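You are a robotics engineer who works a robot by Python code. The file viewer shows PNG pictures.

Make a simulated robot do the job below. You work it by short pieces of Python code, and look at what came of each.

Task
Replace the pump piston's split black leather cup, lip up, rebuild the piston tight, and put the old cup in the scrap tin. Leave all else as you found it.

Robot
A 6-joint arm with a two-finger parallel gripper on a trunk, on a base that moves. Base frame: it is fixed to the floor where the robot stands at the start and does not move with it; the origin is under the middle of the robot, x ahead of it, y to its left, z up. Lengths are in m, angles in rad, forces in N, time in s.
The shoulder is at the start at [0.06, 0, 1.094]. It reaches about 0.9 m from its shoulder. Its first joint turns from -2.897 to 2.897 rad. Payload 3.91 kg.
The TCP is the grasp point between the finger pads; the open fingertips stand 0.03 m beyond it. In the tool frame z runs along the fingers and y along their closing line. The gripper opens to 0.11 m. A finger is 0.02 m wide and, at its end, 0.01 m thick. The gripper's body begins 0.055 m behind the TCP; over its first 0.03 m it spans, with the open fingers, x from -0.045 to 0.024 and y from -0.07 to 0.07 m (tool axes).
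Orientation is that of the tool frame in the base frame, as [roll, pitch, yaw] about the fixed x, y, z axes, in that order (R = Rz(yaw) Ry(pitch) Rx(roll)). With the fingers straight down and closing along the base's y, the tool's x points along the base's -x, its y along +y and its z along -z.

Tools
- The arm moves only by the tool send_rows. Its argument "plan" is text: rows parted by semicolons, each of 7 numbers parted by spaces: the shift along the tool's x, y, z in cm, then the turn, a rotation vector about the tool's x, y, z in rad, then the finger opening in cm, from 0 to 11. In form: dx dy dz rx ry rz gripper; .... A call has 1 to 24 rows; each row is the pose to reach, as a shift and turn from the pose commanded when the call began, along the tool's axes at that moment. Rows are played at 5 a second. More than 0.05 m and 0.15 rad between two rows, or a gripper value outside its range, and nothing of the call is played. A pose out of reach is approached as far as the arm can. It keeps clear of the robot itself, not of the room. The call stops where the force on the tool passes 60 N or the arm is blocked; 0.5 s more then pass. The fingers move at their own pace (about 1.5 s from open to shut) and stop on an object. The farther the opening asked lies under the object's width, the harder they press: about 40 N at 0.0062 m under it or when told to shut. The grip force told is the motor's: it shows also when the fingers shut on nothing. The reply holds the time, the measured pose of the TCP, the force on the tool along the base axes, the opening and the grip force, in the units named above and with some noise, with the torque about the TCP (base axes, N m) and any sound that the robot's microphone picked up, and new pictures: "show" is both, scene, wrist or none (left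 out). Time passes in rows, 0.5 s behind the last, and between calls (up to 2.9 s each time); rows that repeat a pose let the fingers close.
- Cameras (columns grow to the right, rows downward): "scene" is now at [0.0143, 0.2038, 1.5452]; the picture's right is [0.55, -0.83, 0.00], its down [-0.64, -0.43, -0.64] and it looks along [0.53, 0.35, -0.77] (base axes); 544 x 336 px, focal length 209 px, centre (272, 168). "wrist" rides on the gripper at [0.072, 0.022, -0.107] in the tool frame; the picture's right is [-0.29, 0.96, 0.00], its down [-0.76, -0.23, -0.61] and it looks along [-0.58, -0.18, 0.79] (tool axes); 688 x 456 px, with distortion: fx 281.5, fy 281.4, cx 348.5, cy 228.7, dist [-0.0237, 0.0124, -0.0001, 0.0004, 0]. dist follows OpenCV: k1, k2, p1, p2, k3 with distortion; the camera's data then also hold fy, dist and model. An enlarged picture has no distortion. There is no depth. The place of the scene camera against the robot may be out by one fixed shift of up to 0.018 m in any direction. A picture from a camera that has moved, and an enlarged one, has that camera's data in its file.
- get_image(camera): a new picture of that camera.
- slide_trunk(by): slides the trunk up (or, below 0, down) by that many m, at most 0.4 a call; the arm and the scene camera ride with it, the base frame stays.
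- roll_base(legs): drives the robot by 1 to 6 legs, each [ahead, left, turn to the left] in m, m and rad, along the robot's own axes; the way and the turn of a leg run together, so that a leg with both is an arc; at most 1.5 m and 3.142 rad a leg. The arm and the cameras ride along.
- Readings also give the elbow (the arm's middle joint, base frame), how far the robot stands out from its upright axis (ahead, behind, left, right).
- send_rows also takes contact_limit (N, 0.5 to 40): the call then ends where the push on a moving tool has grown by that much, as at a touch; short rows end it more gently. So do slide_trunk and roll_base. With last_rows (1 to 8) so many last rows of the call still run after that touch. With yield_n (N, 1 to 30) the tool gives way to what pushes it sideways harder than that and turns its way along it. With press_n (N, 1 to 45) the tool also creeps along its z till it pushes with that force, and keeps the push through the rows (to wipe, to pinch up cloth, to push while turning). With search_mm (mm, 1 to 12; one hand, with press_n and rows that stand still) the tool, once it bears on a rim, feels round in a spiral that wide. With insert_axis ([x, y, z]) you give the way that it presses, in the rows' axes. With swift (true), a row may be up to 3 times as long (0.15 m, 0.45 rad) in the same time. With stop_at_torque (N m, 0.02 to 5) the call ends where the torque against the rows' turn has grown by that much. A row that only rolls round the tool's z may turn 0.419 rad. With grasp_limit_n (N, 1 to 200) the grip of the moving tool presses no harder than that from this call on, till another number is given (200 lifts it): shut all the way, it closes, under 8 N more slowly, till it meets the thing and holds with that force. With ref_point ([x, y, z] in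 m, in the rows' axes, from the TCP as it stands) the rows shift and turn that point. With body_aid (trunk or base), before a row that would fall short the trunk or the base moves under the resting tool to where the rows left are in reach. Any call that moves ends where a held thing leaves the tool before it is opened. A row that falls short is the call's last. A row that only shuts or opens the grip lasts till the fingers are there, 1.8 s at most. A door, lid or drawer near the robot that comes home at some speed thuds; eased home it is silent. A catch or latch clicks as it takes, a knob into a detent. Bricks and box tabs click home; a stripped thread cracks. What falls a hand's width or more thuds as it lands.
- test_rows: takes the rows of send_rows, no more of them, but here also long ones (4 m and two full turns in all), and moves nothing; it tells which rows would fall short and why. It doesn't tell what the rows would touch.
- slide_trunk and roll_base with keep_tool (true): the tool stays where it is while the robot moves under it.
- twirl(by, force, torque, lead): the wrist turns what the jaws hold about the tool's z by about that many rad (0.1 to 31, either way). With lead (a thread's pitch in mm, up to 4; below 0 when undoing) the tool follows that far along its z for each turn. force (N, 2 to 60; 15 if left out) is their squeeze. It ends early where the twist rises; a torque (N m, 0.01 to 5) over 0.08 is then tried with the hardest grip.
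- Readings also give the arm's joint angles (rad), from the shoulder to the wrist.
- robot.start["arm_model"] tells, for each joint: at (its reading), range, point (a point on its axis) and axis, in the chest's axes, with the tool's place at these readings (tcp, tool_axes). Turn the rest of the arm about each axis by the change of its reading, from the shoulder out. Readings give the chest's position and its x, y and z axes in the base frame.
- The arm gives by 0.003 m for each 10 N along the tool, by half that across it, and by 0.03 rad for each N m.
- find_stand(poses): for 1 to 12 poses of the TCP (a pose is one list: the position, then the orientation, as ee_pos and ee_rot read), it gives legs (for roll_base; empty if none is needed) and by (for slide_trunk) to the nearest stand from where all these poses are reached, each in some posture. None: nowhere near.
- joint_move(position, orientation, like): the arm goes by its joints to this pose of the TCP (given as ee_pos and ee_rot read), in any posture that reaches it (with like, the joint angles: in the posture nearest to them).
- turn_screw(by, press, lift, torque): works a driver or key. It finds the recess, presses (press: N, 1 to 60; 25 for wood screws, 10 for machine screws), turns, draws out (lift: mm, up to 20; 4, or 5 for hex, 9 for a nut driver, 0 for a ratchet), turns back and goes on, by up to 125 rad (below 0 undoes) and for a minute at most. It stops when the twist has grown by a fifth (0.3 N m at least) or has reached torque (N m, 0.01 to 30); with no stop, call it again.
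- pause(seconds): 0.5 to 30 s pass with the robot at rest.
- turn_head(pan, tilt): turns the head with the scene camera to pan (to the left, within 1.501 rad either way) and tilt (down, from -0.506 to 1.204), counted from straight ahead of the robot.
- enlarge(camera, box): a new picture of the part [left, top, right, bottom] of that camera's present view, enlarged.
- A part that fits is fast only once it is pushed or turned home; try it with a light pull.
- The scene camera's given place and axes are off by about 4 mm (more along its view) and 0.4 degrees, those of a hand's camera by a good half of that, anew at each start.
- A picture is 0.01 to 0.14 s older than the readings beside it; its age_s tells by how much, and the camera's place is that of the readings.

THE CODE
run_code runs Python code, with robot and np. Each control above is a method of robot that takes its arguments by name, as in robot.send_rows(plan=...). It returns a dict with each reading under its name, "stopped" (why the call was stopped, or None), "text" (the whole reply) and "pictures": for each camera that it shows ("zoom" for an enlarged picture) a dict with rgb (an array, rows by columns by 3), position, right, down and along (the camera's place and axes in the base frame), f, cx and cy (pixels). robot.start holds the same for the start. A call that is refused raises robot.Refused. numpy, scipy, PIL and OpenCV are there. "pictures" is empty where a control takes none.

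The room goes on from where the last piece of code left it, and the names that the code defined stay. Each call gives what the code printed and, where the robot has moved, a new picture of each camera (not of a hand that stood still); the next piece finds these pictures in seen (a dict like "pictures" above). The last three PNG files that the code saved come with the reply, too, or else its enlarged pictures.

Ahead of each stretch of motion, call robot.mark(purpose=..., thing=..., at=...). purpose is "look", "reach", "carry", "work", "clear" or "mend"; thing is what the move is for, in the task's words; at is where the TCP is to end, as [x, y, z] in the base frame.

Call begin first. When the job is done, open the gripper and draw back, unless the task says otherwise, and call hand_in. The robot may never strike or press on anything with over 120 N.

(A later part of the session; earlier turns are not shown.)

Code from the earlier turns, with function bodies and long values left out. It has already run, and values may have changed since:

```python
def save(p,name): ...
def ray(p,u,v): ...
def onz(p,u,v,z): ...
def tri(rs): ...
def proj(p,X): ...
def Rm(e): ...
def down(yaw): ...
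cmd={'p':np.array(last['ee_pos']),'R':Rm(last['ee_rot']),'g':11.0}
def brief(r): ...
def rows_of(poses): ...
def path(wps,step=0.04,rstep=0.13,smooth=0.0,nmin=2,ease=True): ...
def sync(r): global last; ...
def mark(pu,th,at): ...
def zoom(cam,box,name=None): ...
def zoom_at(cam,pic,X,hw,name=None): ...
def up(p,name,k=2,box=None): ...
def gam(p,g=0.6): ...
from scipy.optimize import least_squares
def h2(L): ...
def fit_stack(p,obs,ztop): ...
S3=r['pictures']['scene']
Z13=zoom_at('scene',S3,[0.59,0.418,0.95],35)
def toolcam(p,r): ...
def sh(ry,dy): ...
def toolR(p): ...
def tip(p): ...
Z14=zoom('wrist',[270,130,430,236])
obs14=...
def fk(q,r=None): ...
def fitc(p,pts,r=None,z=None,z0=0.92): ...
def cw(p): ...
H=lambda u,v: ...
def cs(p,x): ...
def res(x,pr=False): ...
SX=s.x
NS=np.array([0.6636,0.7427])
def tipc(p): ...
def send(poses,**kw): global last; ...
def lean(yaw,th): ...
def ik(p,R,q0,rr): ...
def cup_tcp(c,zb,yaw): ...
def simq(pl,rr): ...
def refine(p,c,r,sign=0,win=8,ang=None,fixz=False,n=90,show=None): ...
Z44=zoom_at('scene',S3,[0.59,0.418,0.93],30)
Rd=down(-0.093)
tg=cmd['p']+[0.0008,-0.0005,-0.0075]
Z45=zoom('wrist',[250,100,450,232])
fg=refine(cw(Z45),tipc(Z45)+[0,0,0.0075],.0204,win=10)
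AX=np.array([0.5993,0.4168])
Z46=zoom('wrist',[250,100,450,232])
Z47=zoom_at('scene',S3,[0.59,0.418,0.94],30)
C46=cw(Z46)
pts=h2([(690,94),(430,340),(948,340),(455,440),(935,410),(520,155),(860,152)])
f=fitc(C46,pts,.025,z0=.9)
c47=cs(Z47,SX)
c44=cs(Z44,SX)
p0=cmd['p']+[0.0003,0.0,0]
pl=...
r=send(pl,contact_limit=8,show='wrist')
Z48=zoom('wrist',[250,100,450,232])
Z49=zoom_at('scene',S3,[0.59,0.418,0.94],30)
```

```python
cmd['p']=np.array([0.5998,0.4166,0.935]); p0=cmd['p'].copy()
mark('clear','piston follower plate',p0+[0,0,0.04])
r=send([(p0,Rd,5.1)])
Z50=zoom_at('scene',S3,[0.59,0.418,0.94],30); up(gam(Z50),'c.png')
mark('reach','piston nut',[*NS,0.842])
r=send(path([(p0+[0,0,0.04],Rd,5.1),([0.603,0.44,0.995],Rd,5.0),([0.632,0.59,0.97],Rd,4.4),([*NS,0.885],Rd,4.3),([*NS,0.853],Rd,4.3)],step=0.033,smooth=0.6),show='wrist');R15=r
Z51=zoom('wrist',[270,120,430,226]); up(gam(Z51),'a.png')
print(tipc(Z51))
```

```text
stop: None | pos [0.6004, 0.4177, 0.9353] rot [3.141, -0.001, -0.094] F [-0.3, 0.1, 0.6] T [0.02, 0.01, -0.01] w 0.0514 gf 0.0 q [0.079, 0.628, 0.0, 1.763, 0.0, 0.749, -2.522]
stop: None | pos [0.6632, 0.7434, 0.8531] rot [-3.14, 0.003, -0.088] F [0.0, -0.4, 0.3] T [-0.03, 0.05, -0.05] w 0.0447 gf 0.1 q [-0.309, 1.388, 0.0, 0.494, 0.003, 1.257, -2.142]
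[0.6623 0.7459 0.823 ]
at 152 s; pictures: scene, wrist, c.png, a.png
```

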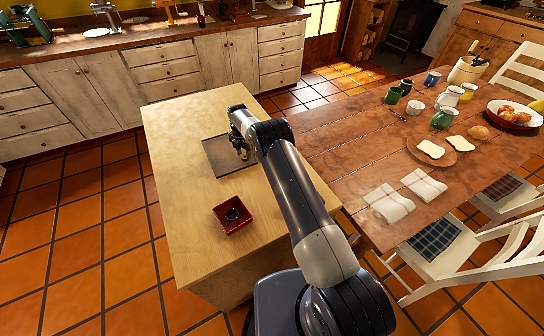

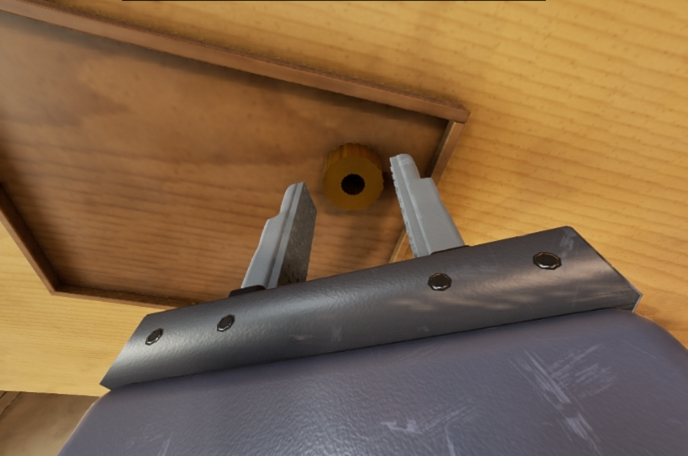

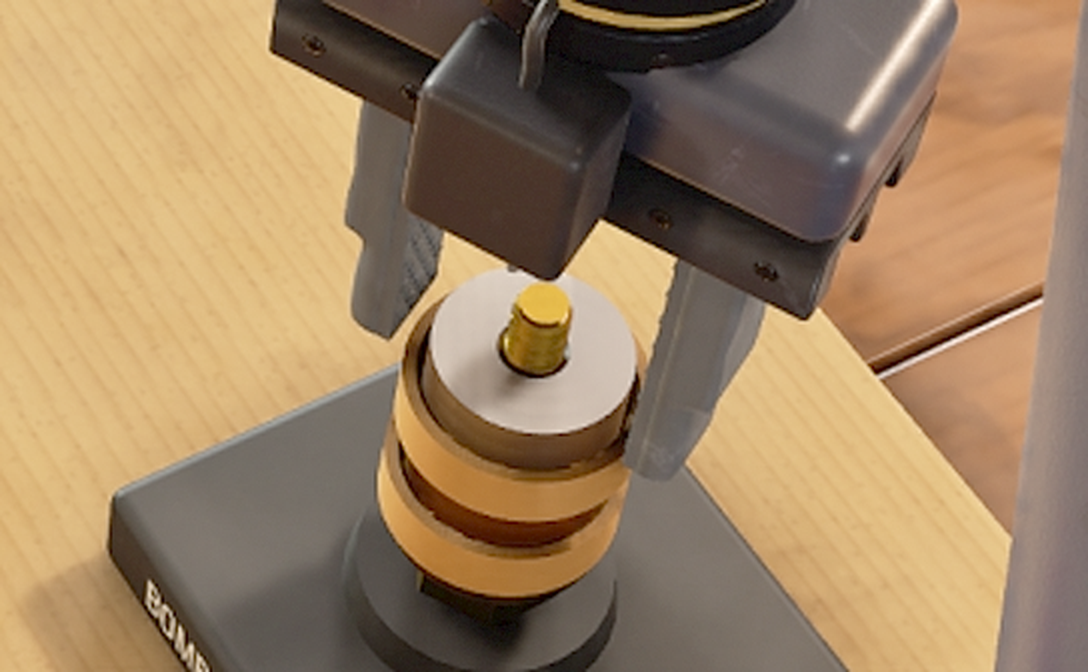

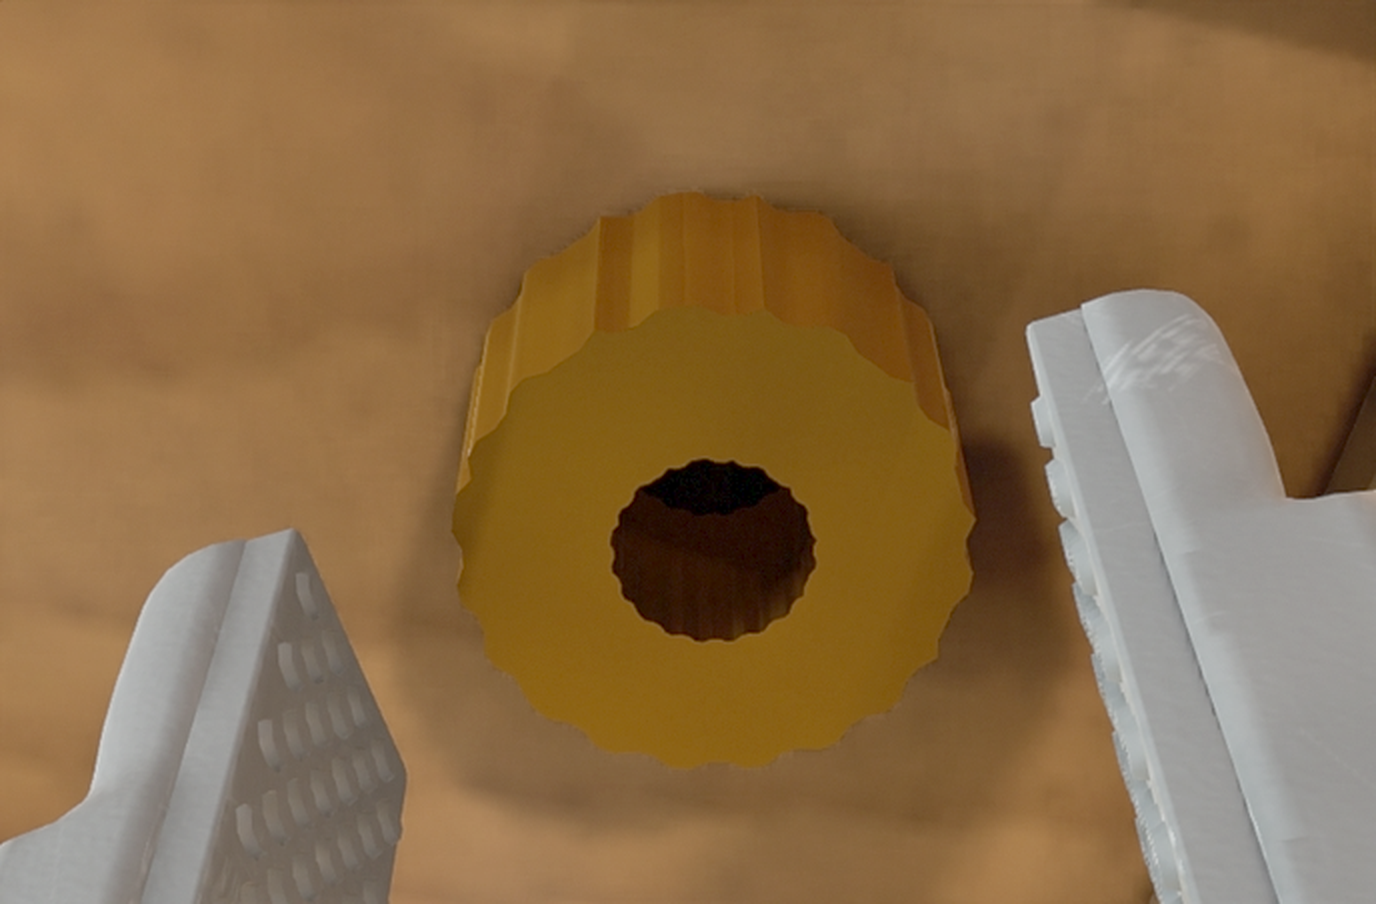

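```python
C51=cw(Z51)
f=fitc(C51,h2([(452,527),(457,585),(488,655),(540,715),(680,769),(758,769),(828,748),(937,657),(973,573),(976,518),(912,381),(765,310),(692,304),(596,332),(473,447)]),.0162,z0=.825);print(f)
d=f[0]-[0,0,0.012]-tipc(Z51);print(d); assert np.abs(d[:2]).max()<0.004 and -0.014<d[2]<-0.007
cmd['p']=np.array(R15['ee_pos']); cmd['R']=Rm([-3.141,0.002,-0.090]); Rd=down(-0.090)
tg=cmd['p']+d
r=send([(tg+[0,0,0.005],Rd,4.0),(tg,Rd,3.6),(tg,Rd,2.3)],show='wrist')
Z52=zoom('wrist',[270,130,430,236]); up(gam(Z52),'b.png'); print(toolR(Z52).as_euler('xyz'))
assert 0.027<r['gripper_width']<0.034
mark('carry','piston nut',[*AX,0.96])
r=send(path([(tg+[0,0,0.04],Rd,2.3),([0.634,0.595,0.975],Rd,2.3),([*(AX+[0.005,0.03]),1.002],Rd,2.3),([*AX,0.988],Rd,2.3),([*AX,0.972],Rd,2.3)],step=0.032,smooth=0.6),show='both');R16=r
Z53=zoom('wrist',[250,100,450,232]); up(gam(Z53),'a.png')
Z54=zoom_at('scene',S3,[0.59,0.418,0.94],30); up(gam(Z54),'c.png')
print(tipc(Z53),toolR(Z53).as_euler('xyz'))
```

```text
(array([0.663 , 0.7446, 0.8235]), 0.069)
[ 0.0007 -0.0013 -0.0115]
stop: None | pos [0.6643, 0.7426, 0.8414] rot [-3.14, -0.003, -0.088] F [0.3, 1.4, 0.1] T [0.02, 0.02, -0.02] w 0.0289 gf 39.5 q [-0.305, 1.407, 0.0, 0.489, 0.0, 1.243, -2.145]
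[-3.1388 -0.002  -0.0894]
stop: None | pos [0.5983, 0.4158, 0.9727] rot [-3.141, -0.003, -0.088] F [-0.1, -0.5, -1.2] T [-0.01, 0.01, 0.01] w 0.0289 gf 39.2 q [0.079, 0.543, 0.0, 1.749, 0.0, 0.846, -2.531]
[0.5981 0.4178 0.9409] [-3.1403 -0.0009 -0.0895]
at 157 s; pictures: scene, wrist, b.png, a.png, c.png
```

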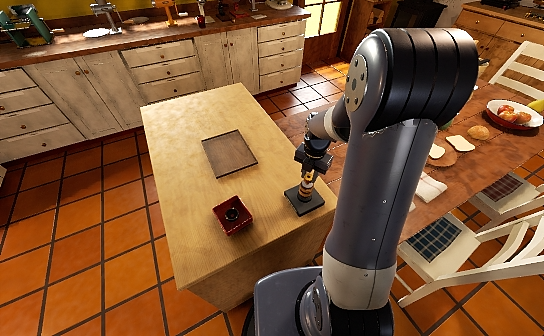

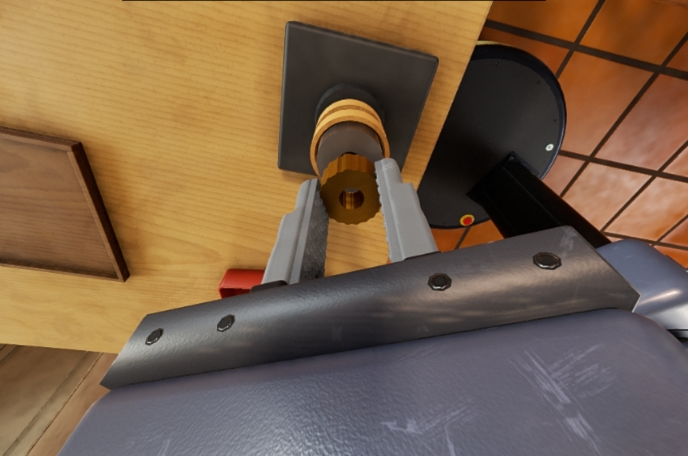

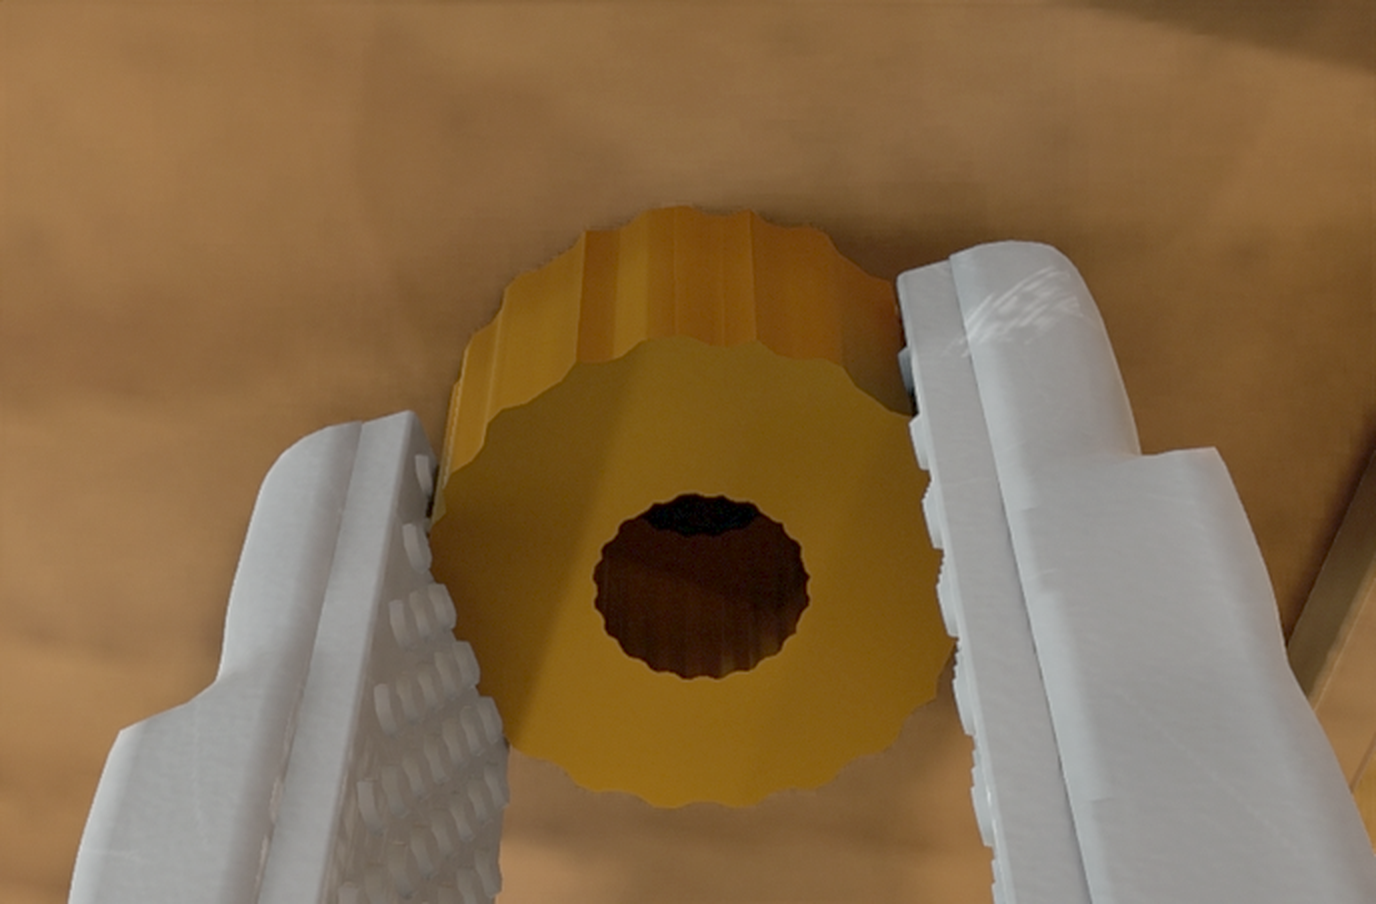

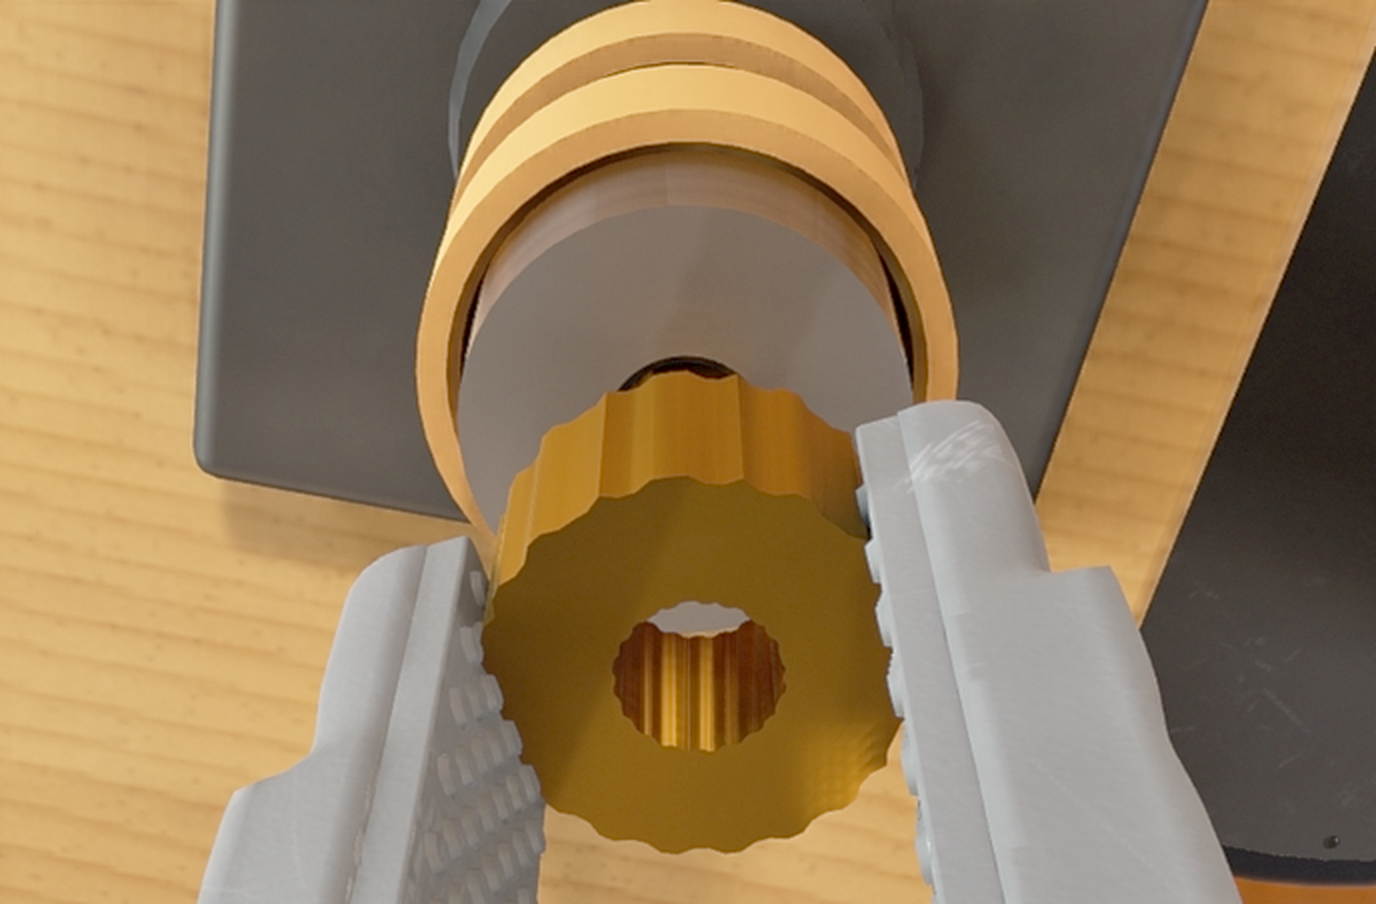

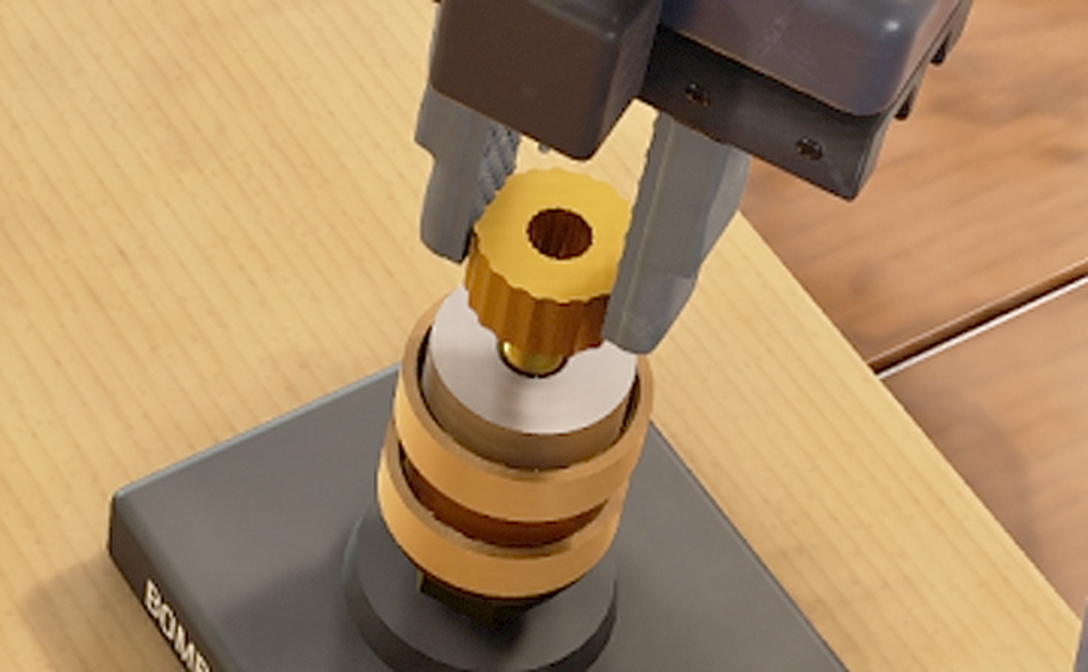

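```python
C53=cw(Z53)
nt=fitc(C53,h2([(484,632),(497,587),(532,540),(600,497),(682,476),(744,481),(808,497),(886,765),(852,803),(797,836),(735,853),(673,853),(610,839)]),.0162,z0=.953);print('nut',nt,nt[0]-tipc(Z53))
pts=h2([(685,205),(457,410),(912,395),(485,515),(540,256),(830,254)])
f1=fitc(C53,pts,.0204,z0=.913);print('fol',f1,refine(C53,f1[0],.0204,win=3),fitc(C53,pts,z=.913))
pts=h2([(685,109),(416,365),(958,365),(465,510),(520,163),(860,170)])
f2=fitc(C53,pts,.025,z0=.904);print('cup',f2,refine(C53,f2[0],.025,win=3),fitc(C53,pts,z=.9035))
c54=cs(Z54,SX);c50=cs(Z50,SX)
print('scene stud',onz(c50,*H(544,303),0.930),'fol',onz(c50,*H(534,349),0.9135),'nut',onz(c54,*H(560,233),nt[0][2]))
```

```text
nut (array([0.597 , 0.4181, 0.9519]), 0.094) [-0.0011  0.0003  0.0111]
fol (array([0.5982, 0.4186, 0.9112]), 0.099) (array([0.5985, 0.4185, 0.9122]), 0.0204, 48) (array([0.5989, 0.4183, 0.0202]), 0.098)
cup (array([0.5991, 0.4181, 0.9034]), 0.115) (array([0.5993, 0.4181, 0.9041]), 0.025, 51) (array([0.5991, 0.4181, 0.025 ]), 0.115)
scene stud [0.599  0.4176 0.93  ] fol [0.5997 0.4177 0.9135] nut [0.5996 0.4178 0.9519]
at 157 s; pictures: none, as the robot has not moved
```

```python
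p0=cmd['p']+[0.0009,0.0001,0]
pl=[(p0-[0,0,dz],Rd,2.3) for dz in np.arange(0.002,0.0195,0.0015)]
r=send(pl,contact_limit=5,show='wrist');R17=r;print(r['text'])
Z55=zoom('wrist',[250,100,450,232]); up(gam(Z55),'a.png')
Z56=zoom_at('scene',S3,[0.59,0.418,0.94],30); up(gam(Z56),'c.png')
print(tipc(Z55))
```

```text
stop: stopped in row 11: the force on the tool changed by as much as was asked; the commanded pose now lies on the row's line, as far along as the tool got | pos [0.6013, 0.416, 0.957] rot [-3.141, -0.003, -0.088] F [2.4, -0.5, -1.0] T [0.01, 0.01, 0.0] w 0.0289 gf 39.3 q [0.08, 0.578, 0.0, 1.756, 0.0, 0.806, -2.531]
clock: 160.0
ee_pos: [0.6013, 0.416, 0.957]
ee_rot: [-3.141, -0.003, -0.088]
force: [2.4, -0.5, -1.0]
torque: [0.01, 0.01, 0.0]
gripper_width: 0.0289
grip_force: 39.3
joint angles: [0.08, 0.578, 0.0, 1.756, 0.0, 0.806, -2.531]
elbow: [0.4043, 0.3052, 1.4174]
joints allow a turn about the tool's z of: [5.411, -0.349]
trunk travel left (down, up): [-0.534, 0.056]
robot x, y, heading: [0.2079, 0.185, 0.603]
stands out: [0.518, 0.296, 0.296, 0.296]
chest position: [0.2069, 0.1833, 1.095]
chest axes: [[0.8238, 0.5669, -0.0008], [-0.5669, 0.8238, -0.0002], [0.0006, 0.0007, 1.0]]
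head pan, tilt: [-0.099, 0.878]
stopped in row 11: the force on the tool changed by as much as was asked; the commanded pose now lies on the row's line, as far along as the tool got
[0.5979 0.4189 0.927 ]
at 160 s; pictures: scene, wrist, a.png, c.png
```

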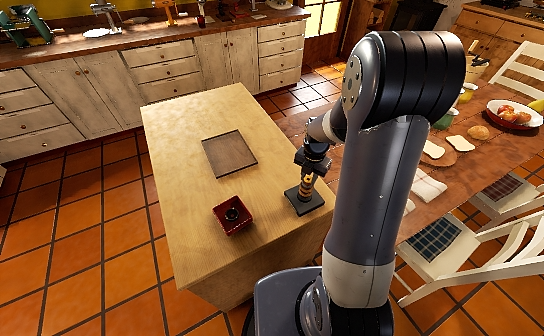

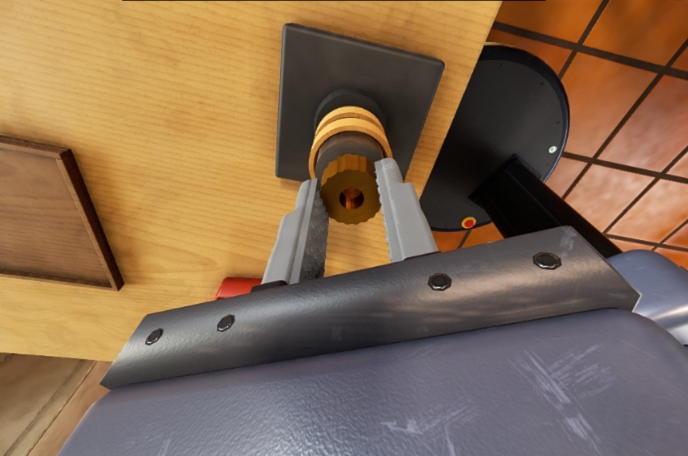

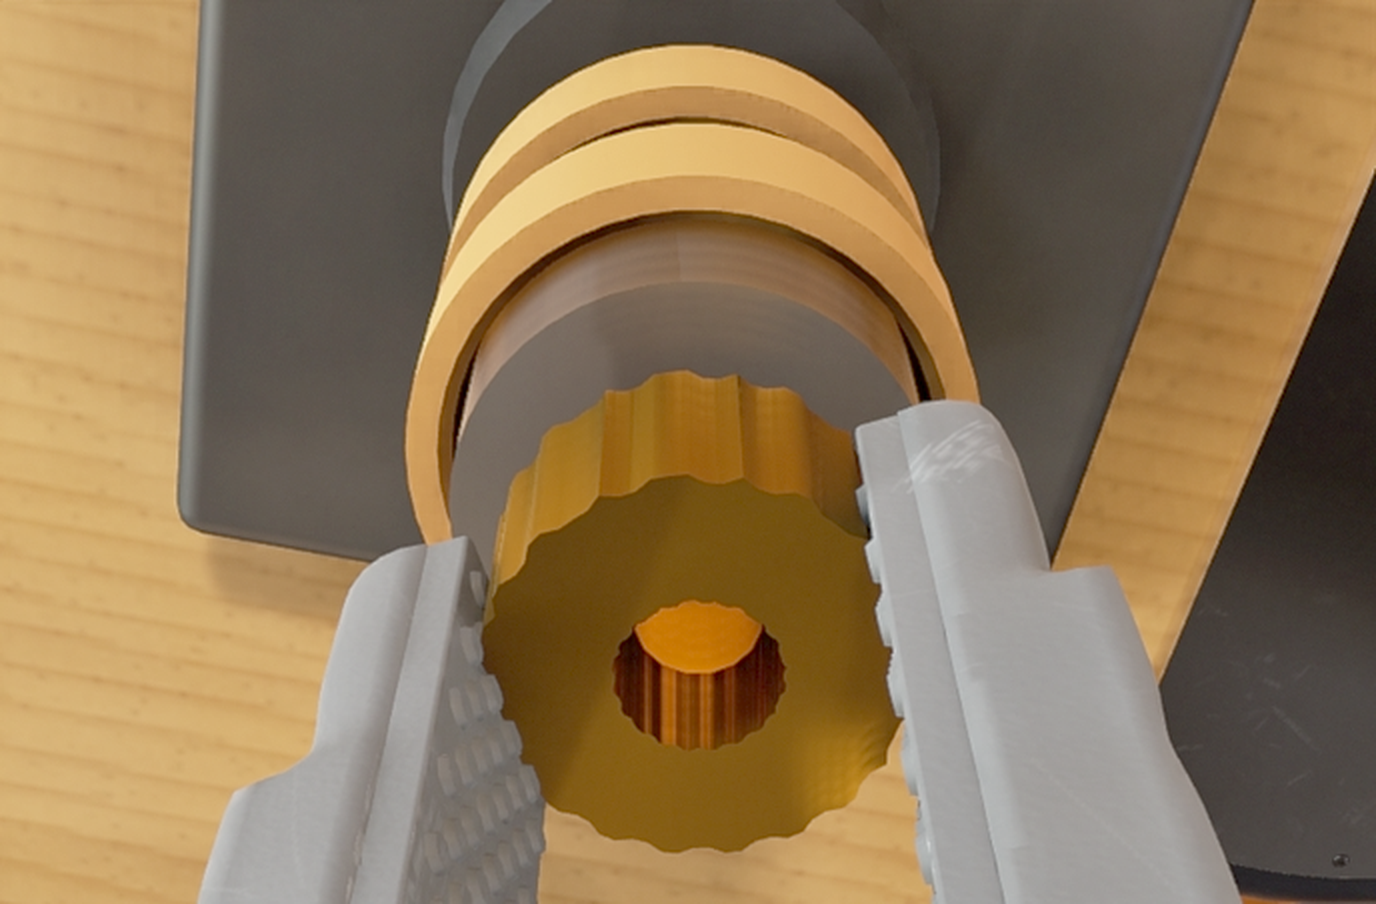

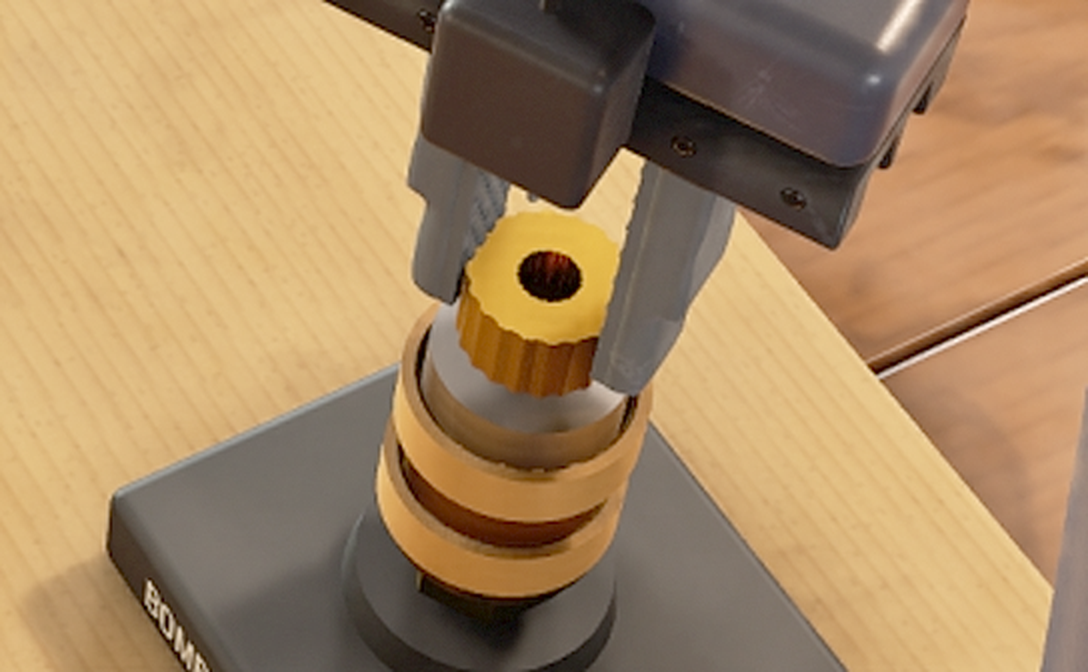

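```python
mark('work','piston nut',[*AX,0.950])
angs=[0.1,0.3,0.6,0.9,1.2,1.5,1.8,2.1,2.35,2.5]
r=robot.send_rows(plan='; '.join('0 0 0 0 0 %.3f 2.3'%a for a in angs),press_n=4,stop_at_torque=0.4,show='wrist'); sync(r); print(r['text'])
Z57=zoom('wrist',[270,130,430,236]); up(gam(Z57),'a.png')
Z58=zoom_at('scene',S3,[0.59,0.418,0.94],30); up(gam(Z58),'c.png')
print(tipc(Z57))
```

```text
clock: 162.4
ee_pos: [0.6001, 0.4155, 0.9561]
ee_rot: [-3.14, -0.002, -2.597]
force: [-4.3, -0.6, 1.2]
torque: [0.03, -0.01, 0.02]
gripper_width: 0.0289
grip_force: 39.9
joint angles: [0.079, 0.579, 0.0, 1.756, -0.002, 0.806, -0.019]
elbow: [0.4058, 0.305, 1.4153]
joints allow a turn about the tool's z of: [2.967, -2.967]
trunk travel left (down, up): [-0.534, 0.056]
robot x, y, heading: [0.2079, 0.1851, 0.603]
stands out: [0.504, 0.296, 0.296, 0.296]
chest position: [0.2062, 0.1832, 1.095]
chest axes: [[0.8237, 0.567, -0.0003], [-0.567, 0.8237, -0.0006], [-0.0001, 0.0006, 1.0]]
head pan, tilt: [-0.099, 0.878]
[0.6009 0.4163 0.9267]
at 162 s; pictures: scene, wrist, a.png, c.png
```

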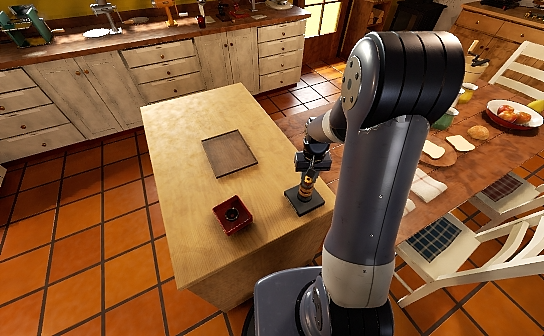

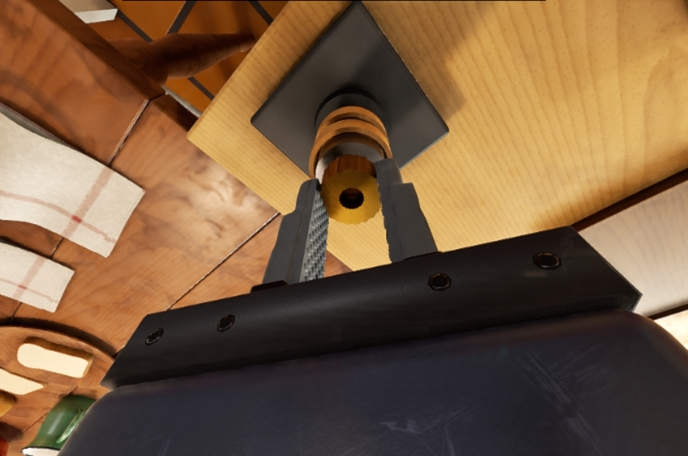

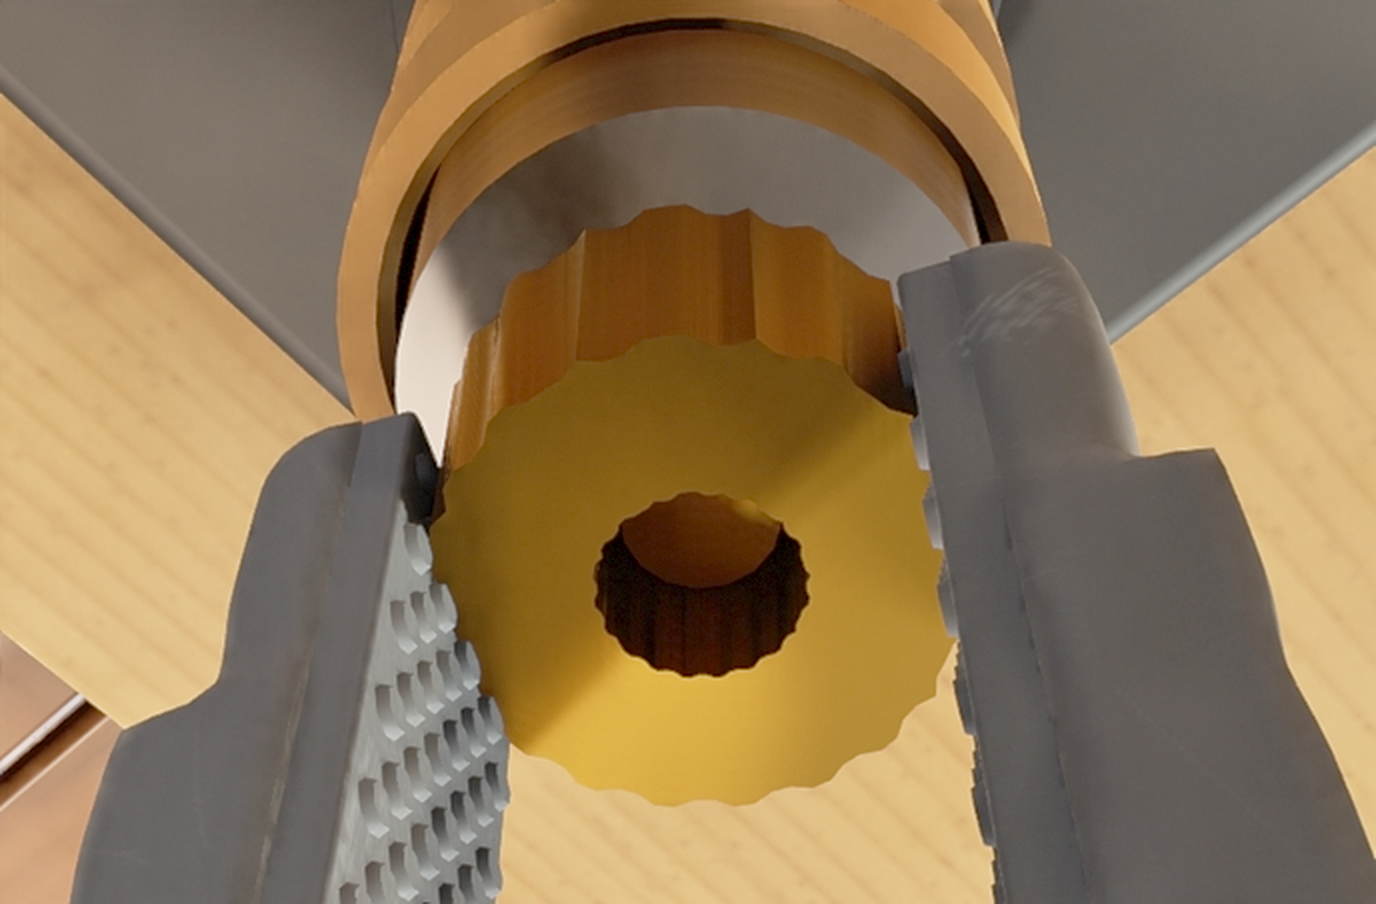

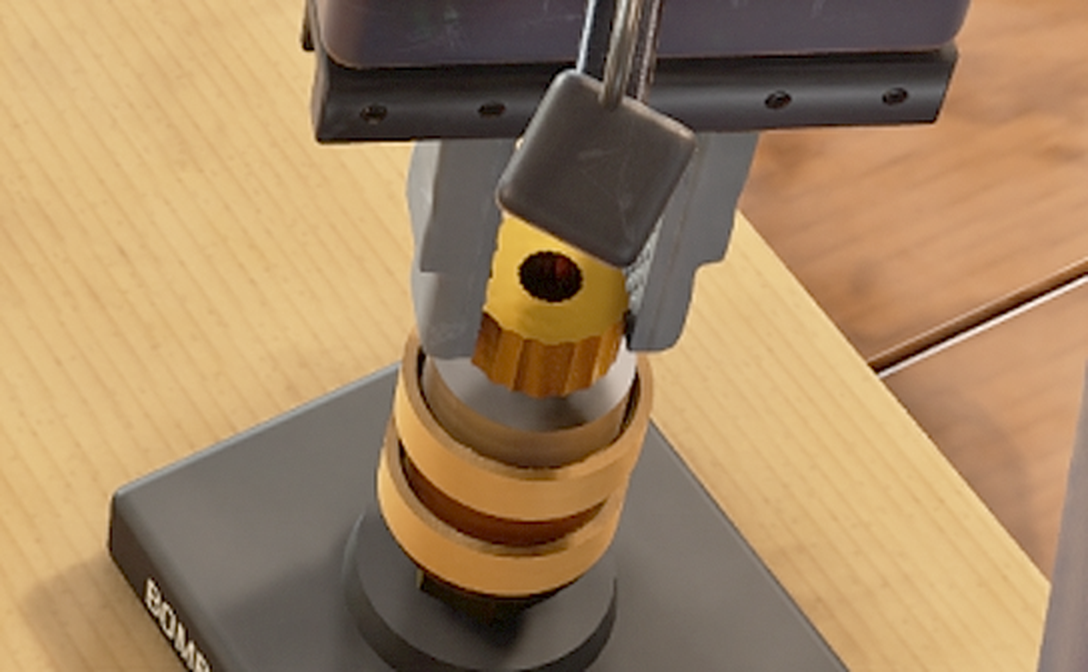

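```python
r=robot.twirl(by=31,force=20,torque=0.9,lead=1.75); sync(r); print(r['text'])
Z59=zoom('wrist',[270,130,430,236]); up(gam(Z59),'a.png')
Z60=zoom_at('scene',S3,[0.59,0.418,0.95],35); up(gam(Z60),'c.png')
print(tipc(Z59))
```

```text
clock: 228.0
ee_pos: [0.5995, 0.4165, 0.948]
ee_rot: [-3.14, 0.012, 2.543]
force: [0.2, -0.5, -0.3]
mean force: [0.38, -0.27, 0.32]
torque: [-0.01, 0.02, 0.02]
gripper_width: 0.0456
grip_force: 0.1
joint angles: [0.073, 0.595, 0.0, 1.763, -0.016, 0.778, 1.14]
elbow: [0.4115, 0.3069, 1.4138]
trunk travel left (down, up): [-0.534, 0.056]
robot x, y, heading: [0.2079, 0.1851, 0.603]
stands out: [0.516, 0.296, 0.296, 0.296]
chest position: [0.2067, 0.1833, 1.095]
chest axes: [[0.8238, 0.5669, -0.0007], [-0.5669, 0.8238, -0.0003], [0.0004, 0.0007, 1.0]]
head pan, tilt: [-0.099, 0.878]
fingers rolled: 25.726
strokes: 11
stopped: it turns too hard, or the strokes slip, at about 0.74 N m
[0.5996 0.4142 0.9188]
at 228 s; pictures: scene, wrist, a.png, c.png
```

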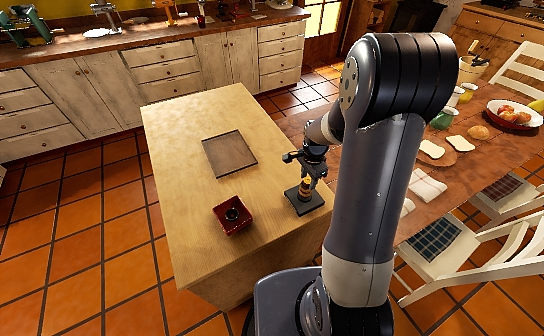

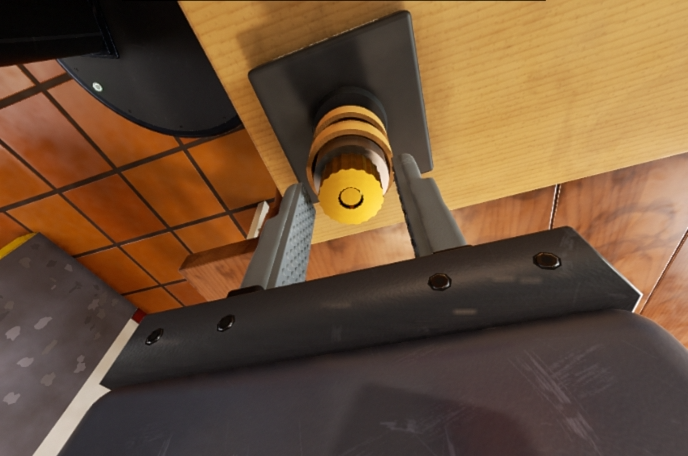

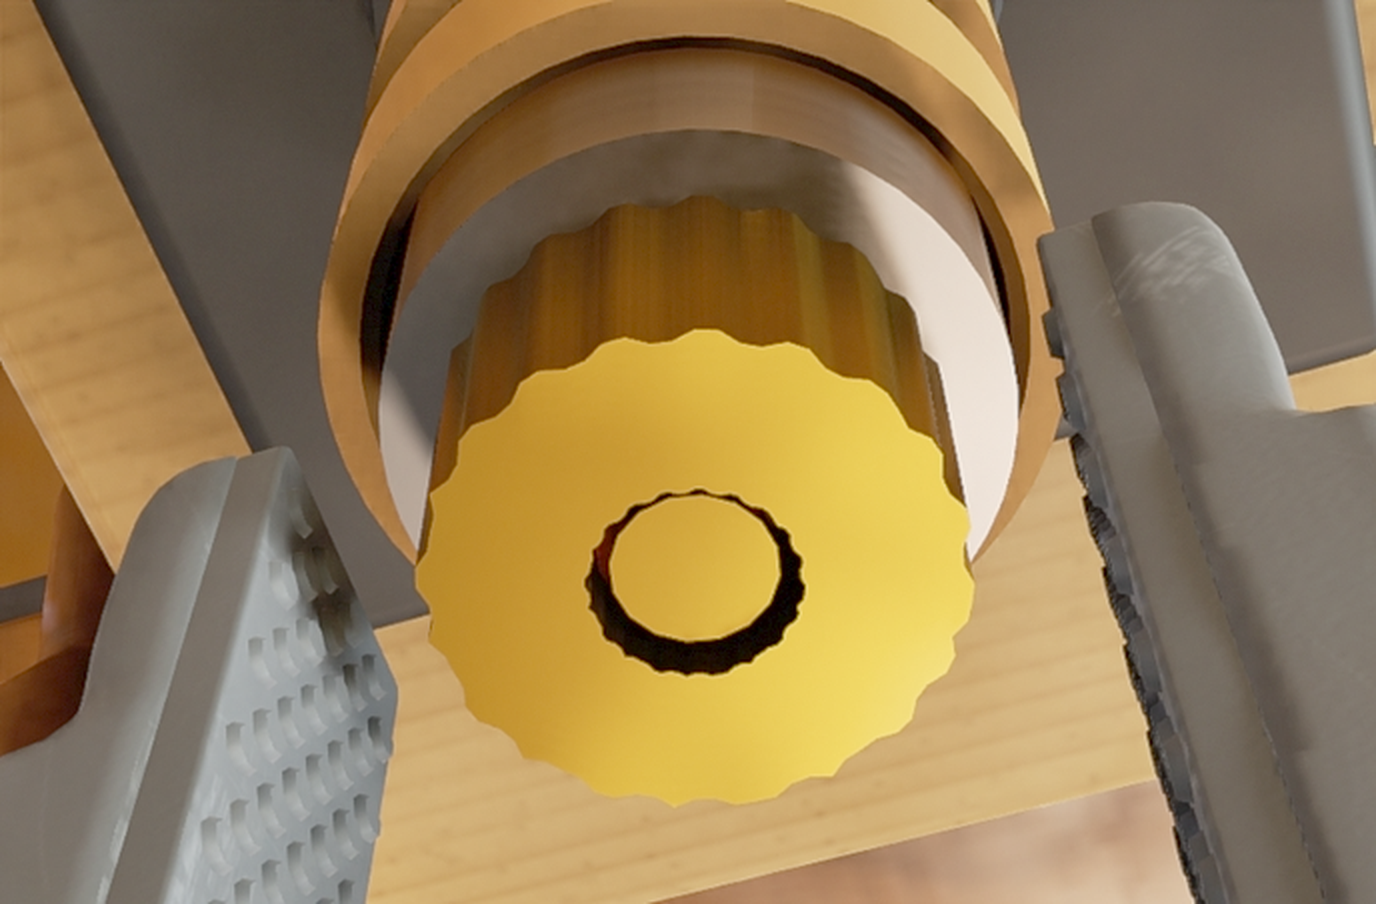

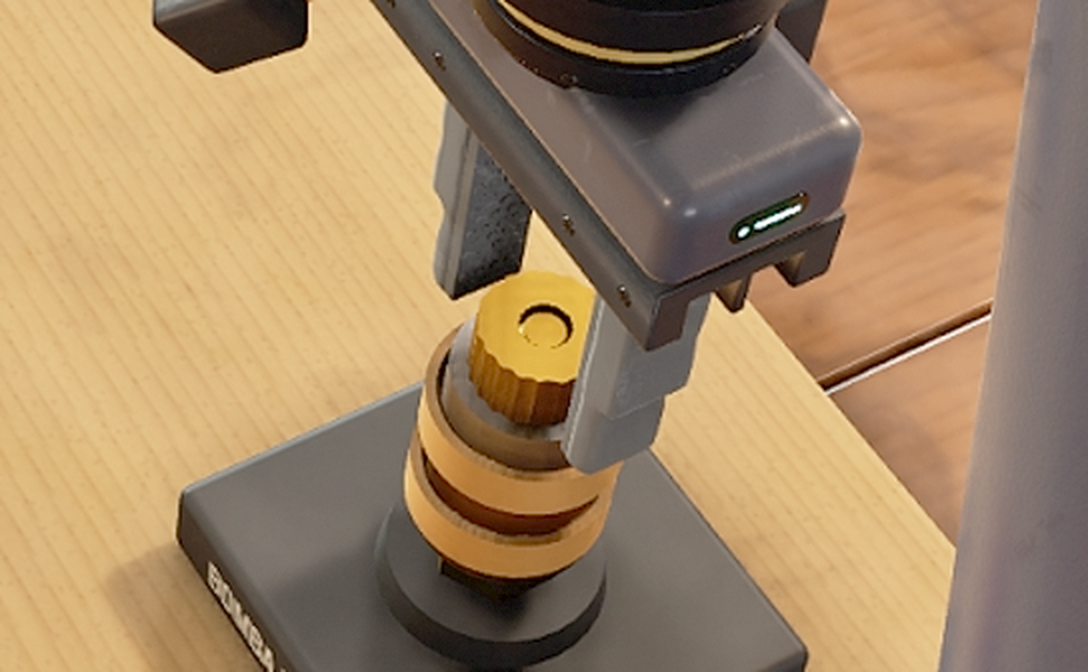

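```python
C59=cw(Z59);C14=cw(Z14)
pk59=h2([(705,328),(622,337),(795,343),(535,373),(868,379),(467,430),(930,438),(429,493),(965,508),(414,574),(974,583),(429,641),(474,717),(524,757),(598,795),(675,807),(742,806),(834,776),(897,733)])
for nm,C,pk,st,ho in (('now',C59,pk59,h2([(609,567),(781,567),(695,494),(695,641)]),h2([(584,582),(806,582),(697,488),(695,677)])),('start',C14,obs14['nutT'],h2([(617,577),(782,577),(700,507),(700,649)]),obs14['hole'])):
    n=fitc(C,pk,.0162,z0=.93)[0]
    def res(x): return [1000*(np.linalg.norm(onz(C,u,v,x[0])[:2]-n[:2])-x[1]) for u,v in st]
    s=least_squares(res,[n[2]-.002,.005]).x
    a=np.array([np.arctan2(*(onz(C,u,v,n[2])-n)[[1,0]]) for u,v in pk])
    print(nm,'nut',n,'stud depth',round(n[2]-s[0],5),s[1].round(4),'knurl phase',np.angle(np.exp(20j*a).mean())/20,abs(np.exp(20j*a).mean()))
a=np.hstack([gam(Z13)['rgb'][110:320,180:350],gam(Z60)['rgb'][110:320,180:350]]); up({'rgb':a},'a.png',4)
```

```text
now nut [0.5991 0.4143 0.9317] stud depth 0.00182 0.005 knurl phase 0.003282570959411357 0.7537379870814692
start nut [0.6007 0.4168 0.931 ] stud depth 0.00189 0.005 knurl phase 0.14293840578006373 0.7092600131977875
at 228 s; pictures: a.png
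```

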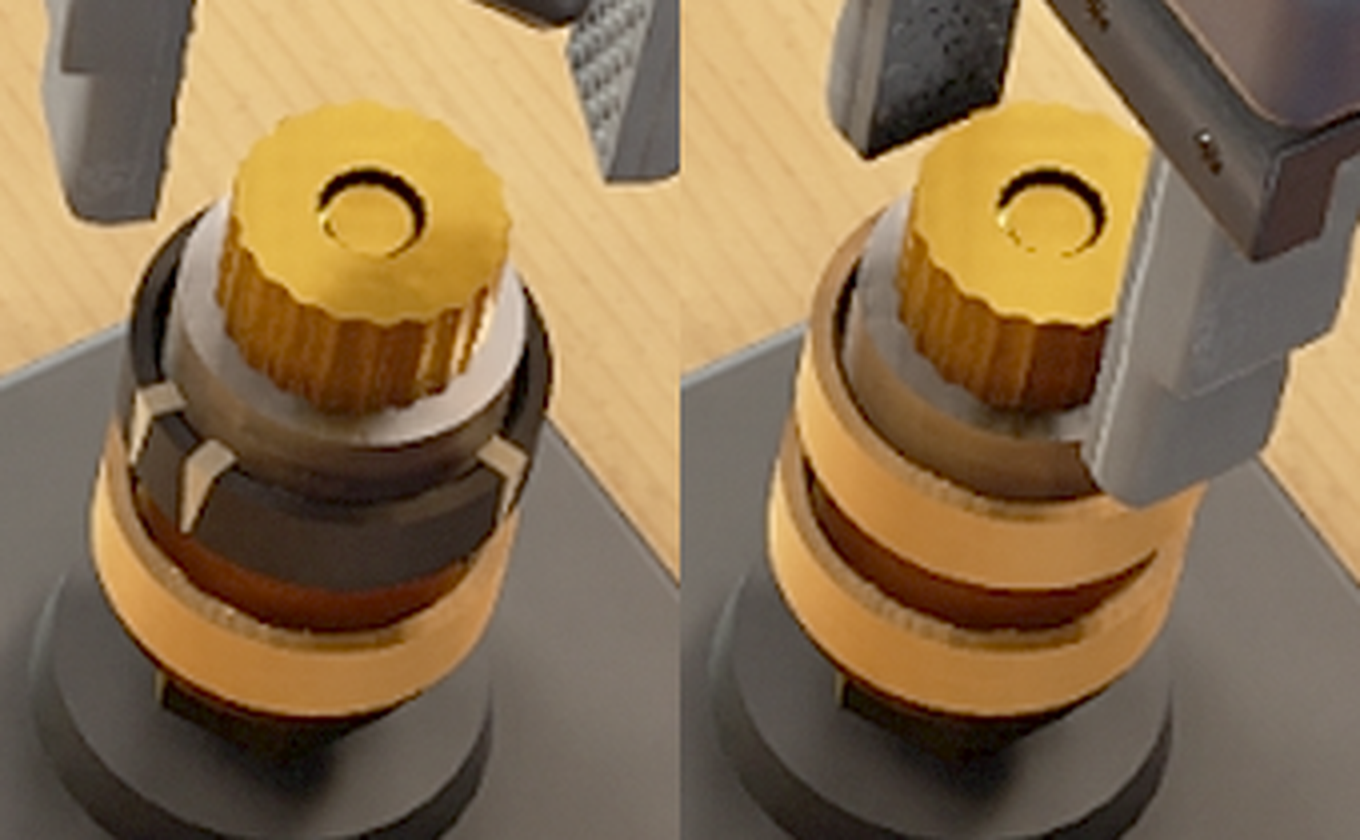

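```python
cmd['g']=4.6; p0=cmd['p'].copy(); e=p0+[-0.04,-0.06,0.14]
mark('clear','pump piston',e)
r=send(path([(p0+[0,0,0.05],cmd['R'],7.0),(e,cmd['R'],10.0)],step=0.03,smooth=0.7),show='both')
up(gam(zoom_at('scene',S3,[0.59,0.418,0.92],30),0.8),'a.png')
up(gam(zoom('scene',[200,185,270,240])),'b.png')
up(zoom('scene',[170,110,360,250]),'c.png')
```

```text
stop: None | pos [0.5579, 0.3552, 1.0874] rot [3.14, 0.013, 2.544] F [0.8, 0.0, 0.4] T [0.02, 0.01, 0.05] w 0.1007 gf 0.0 q [0.169, 0.18, 0.0, 1.812, -0.01, 1.143, 1.033]
at 230 s; pictures: scene, wrist, a.png, b.png, c.png
```

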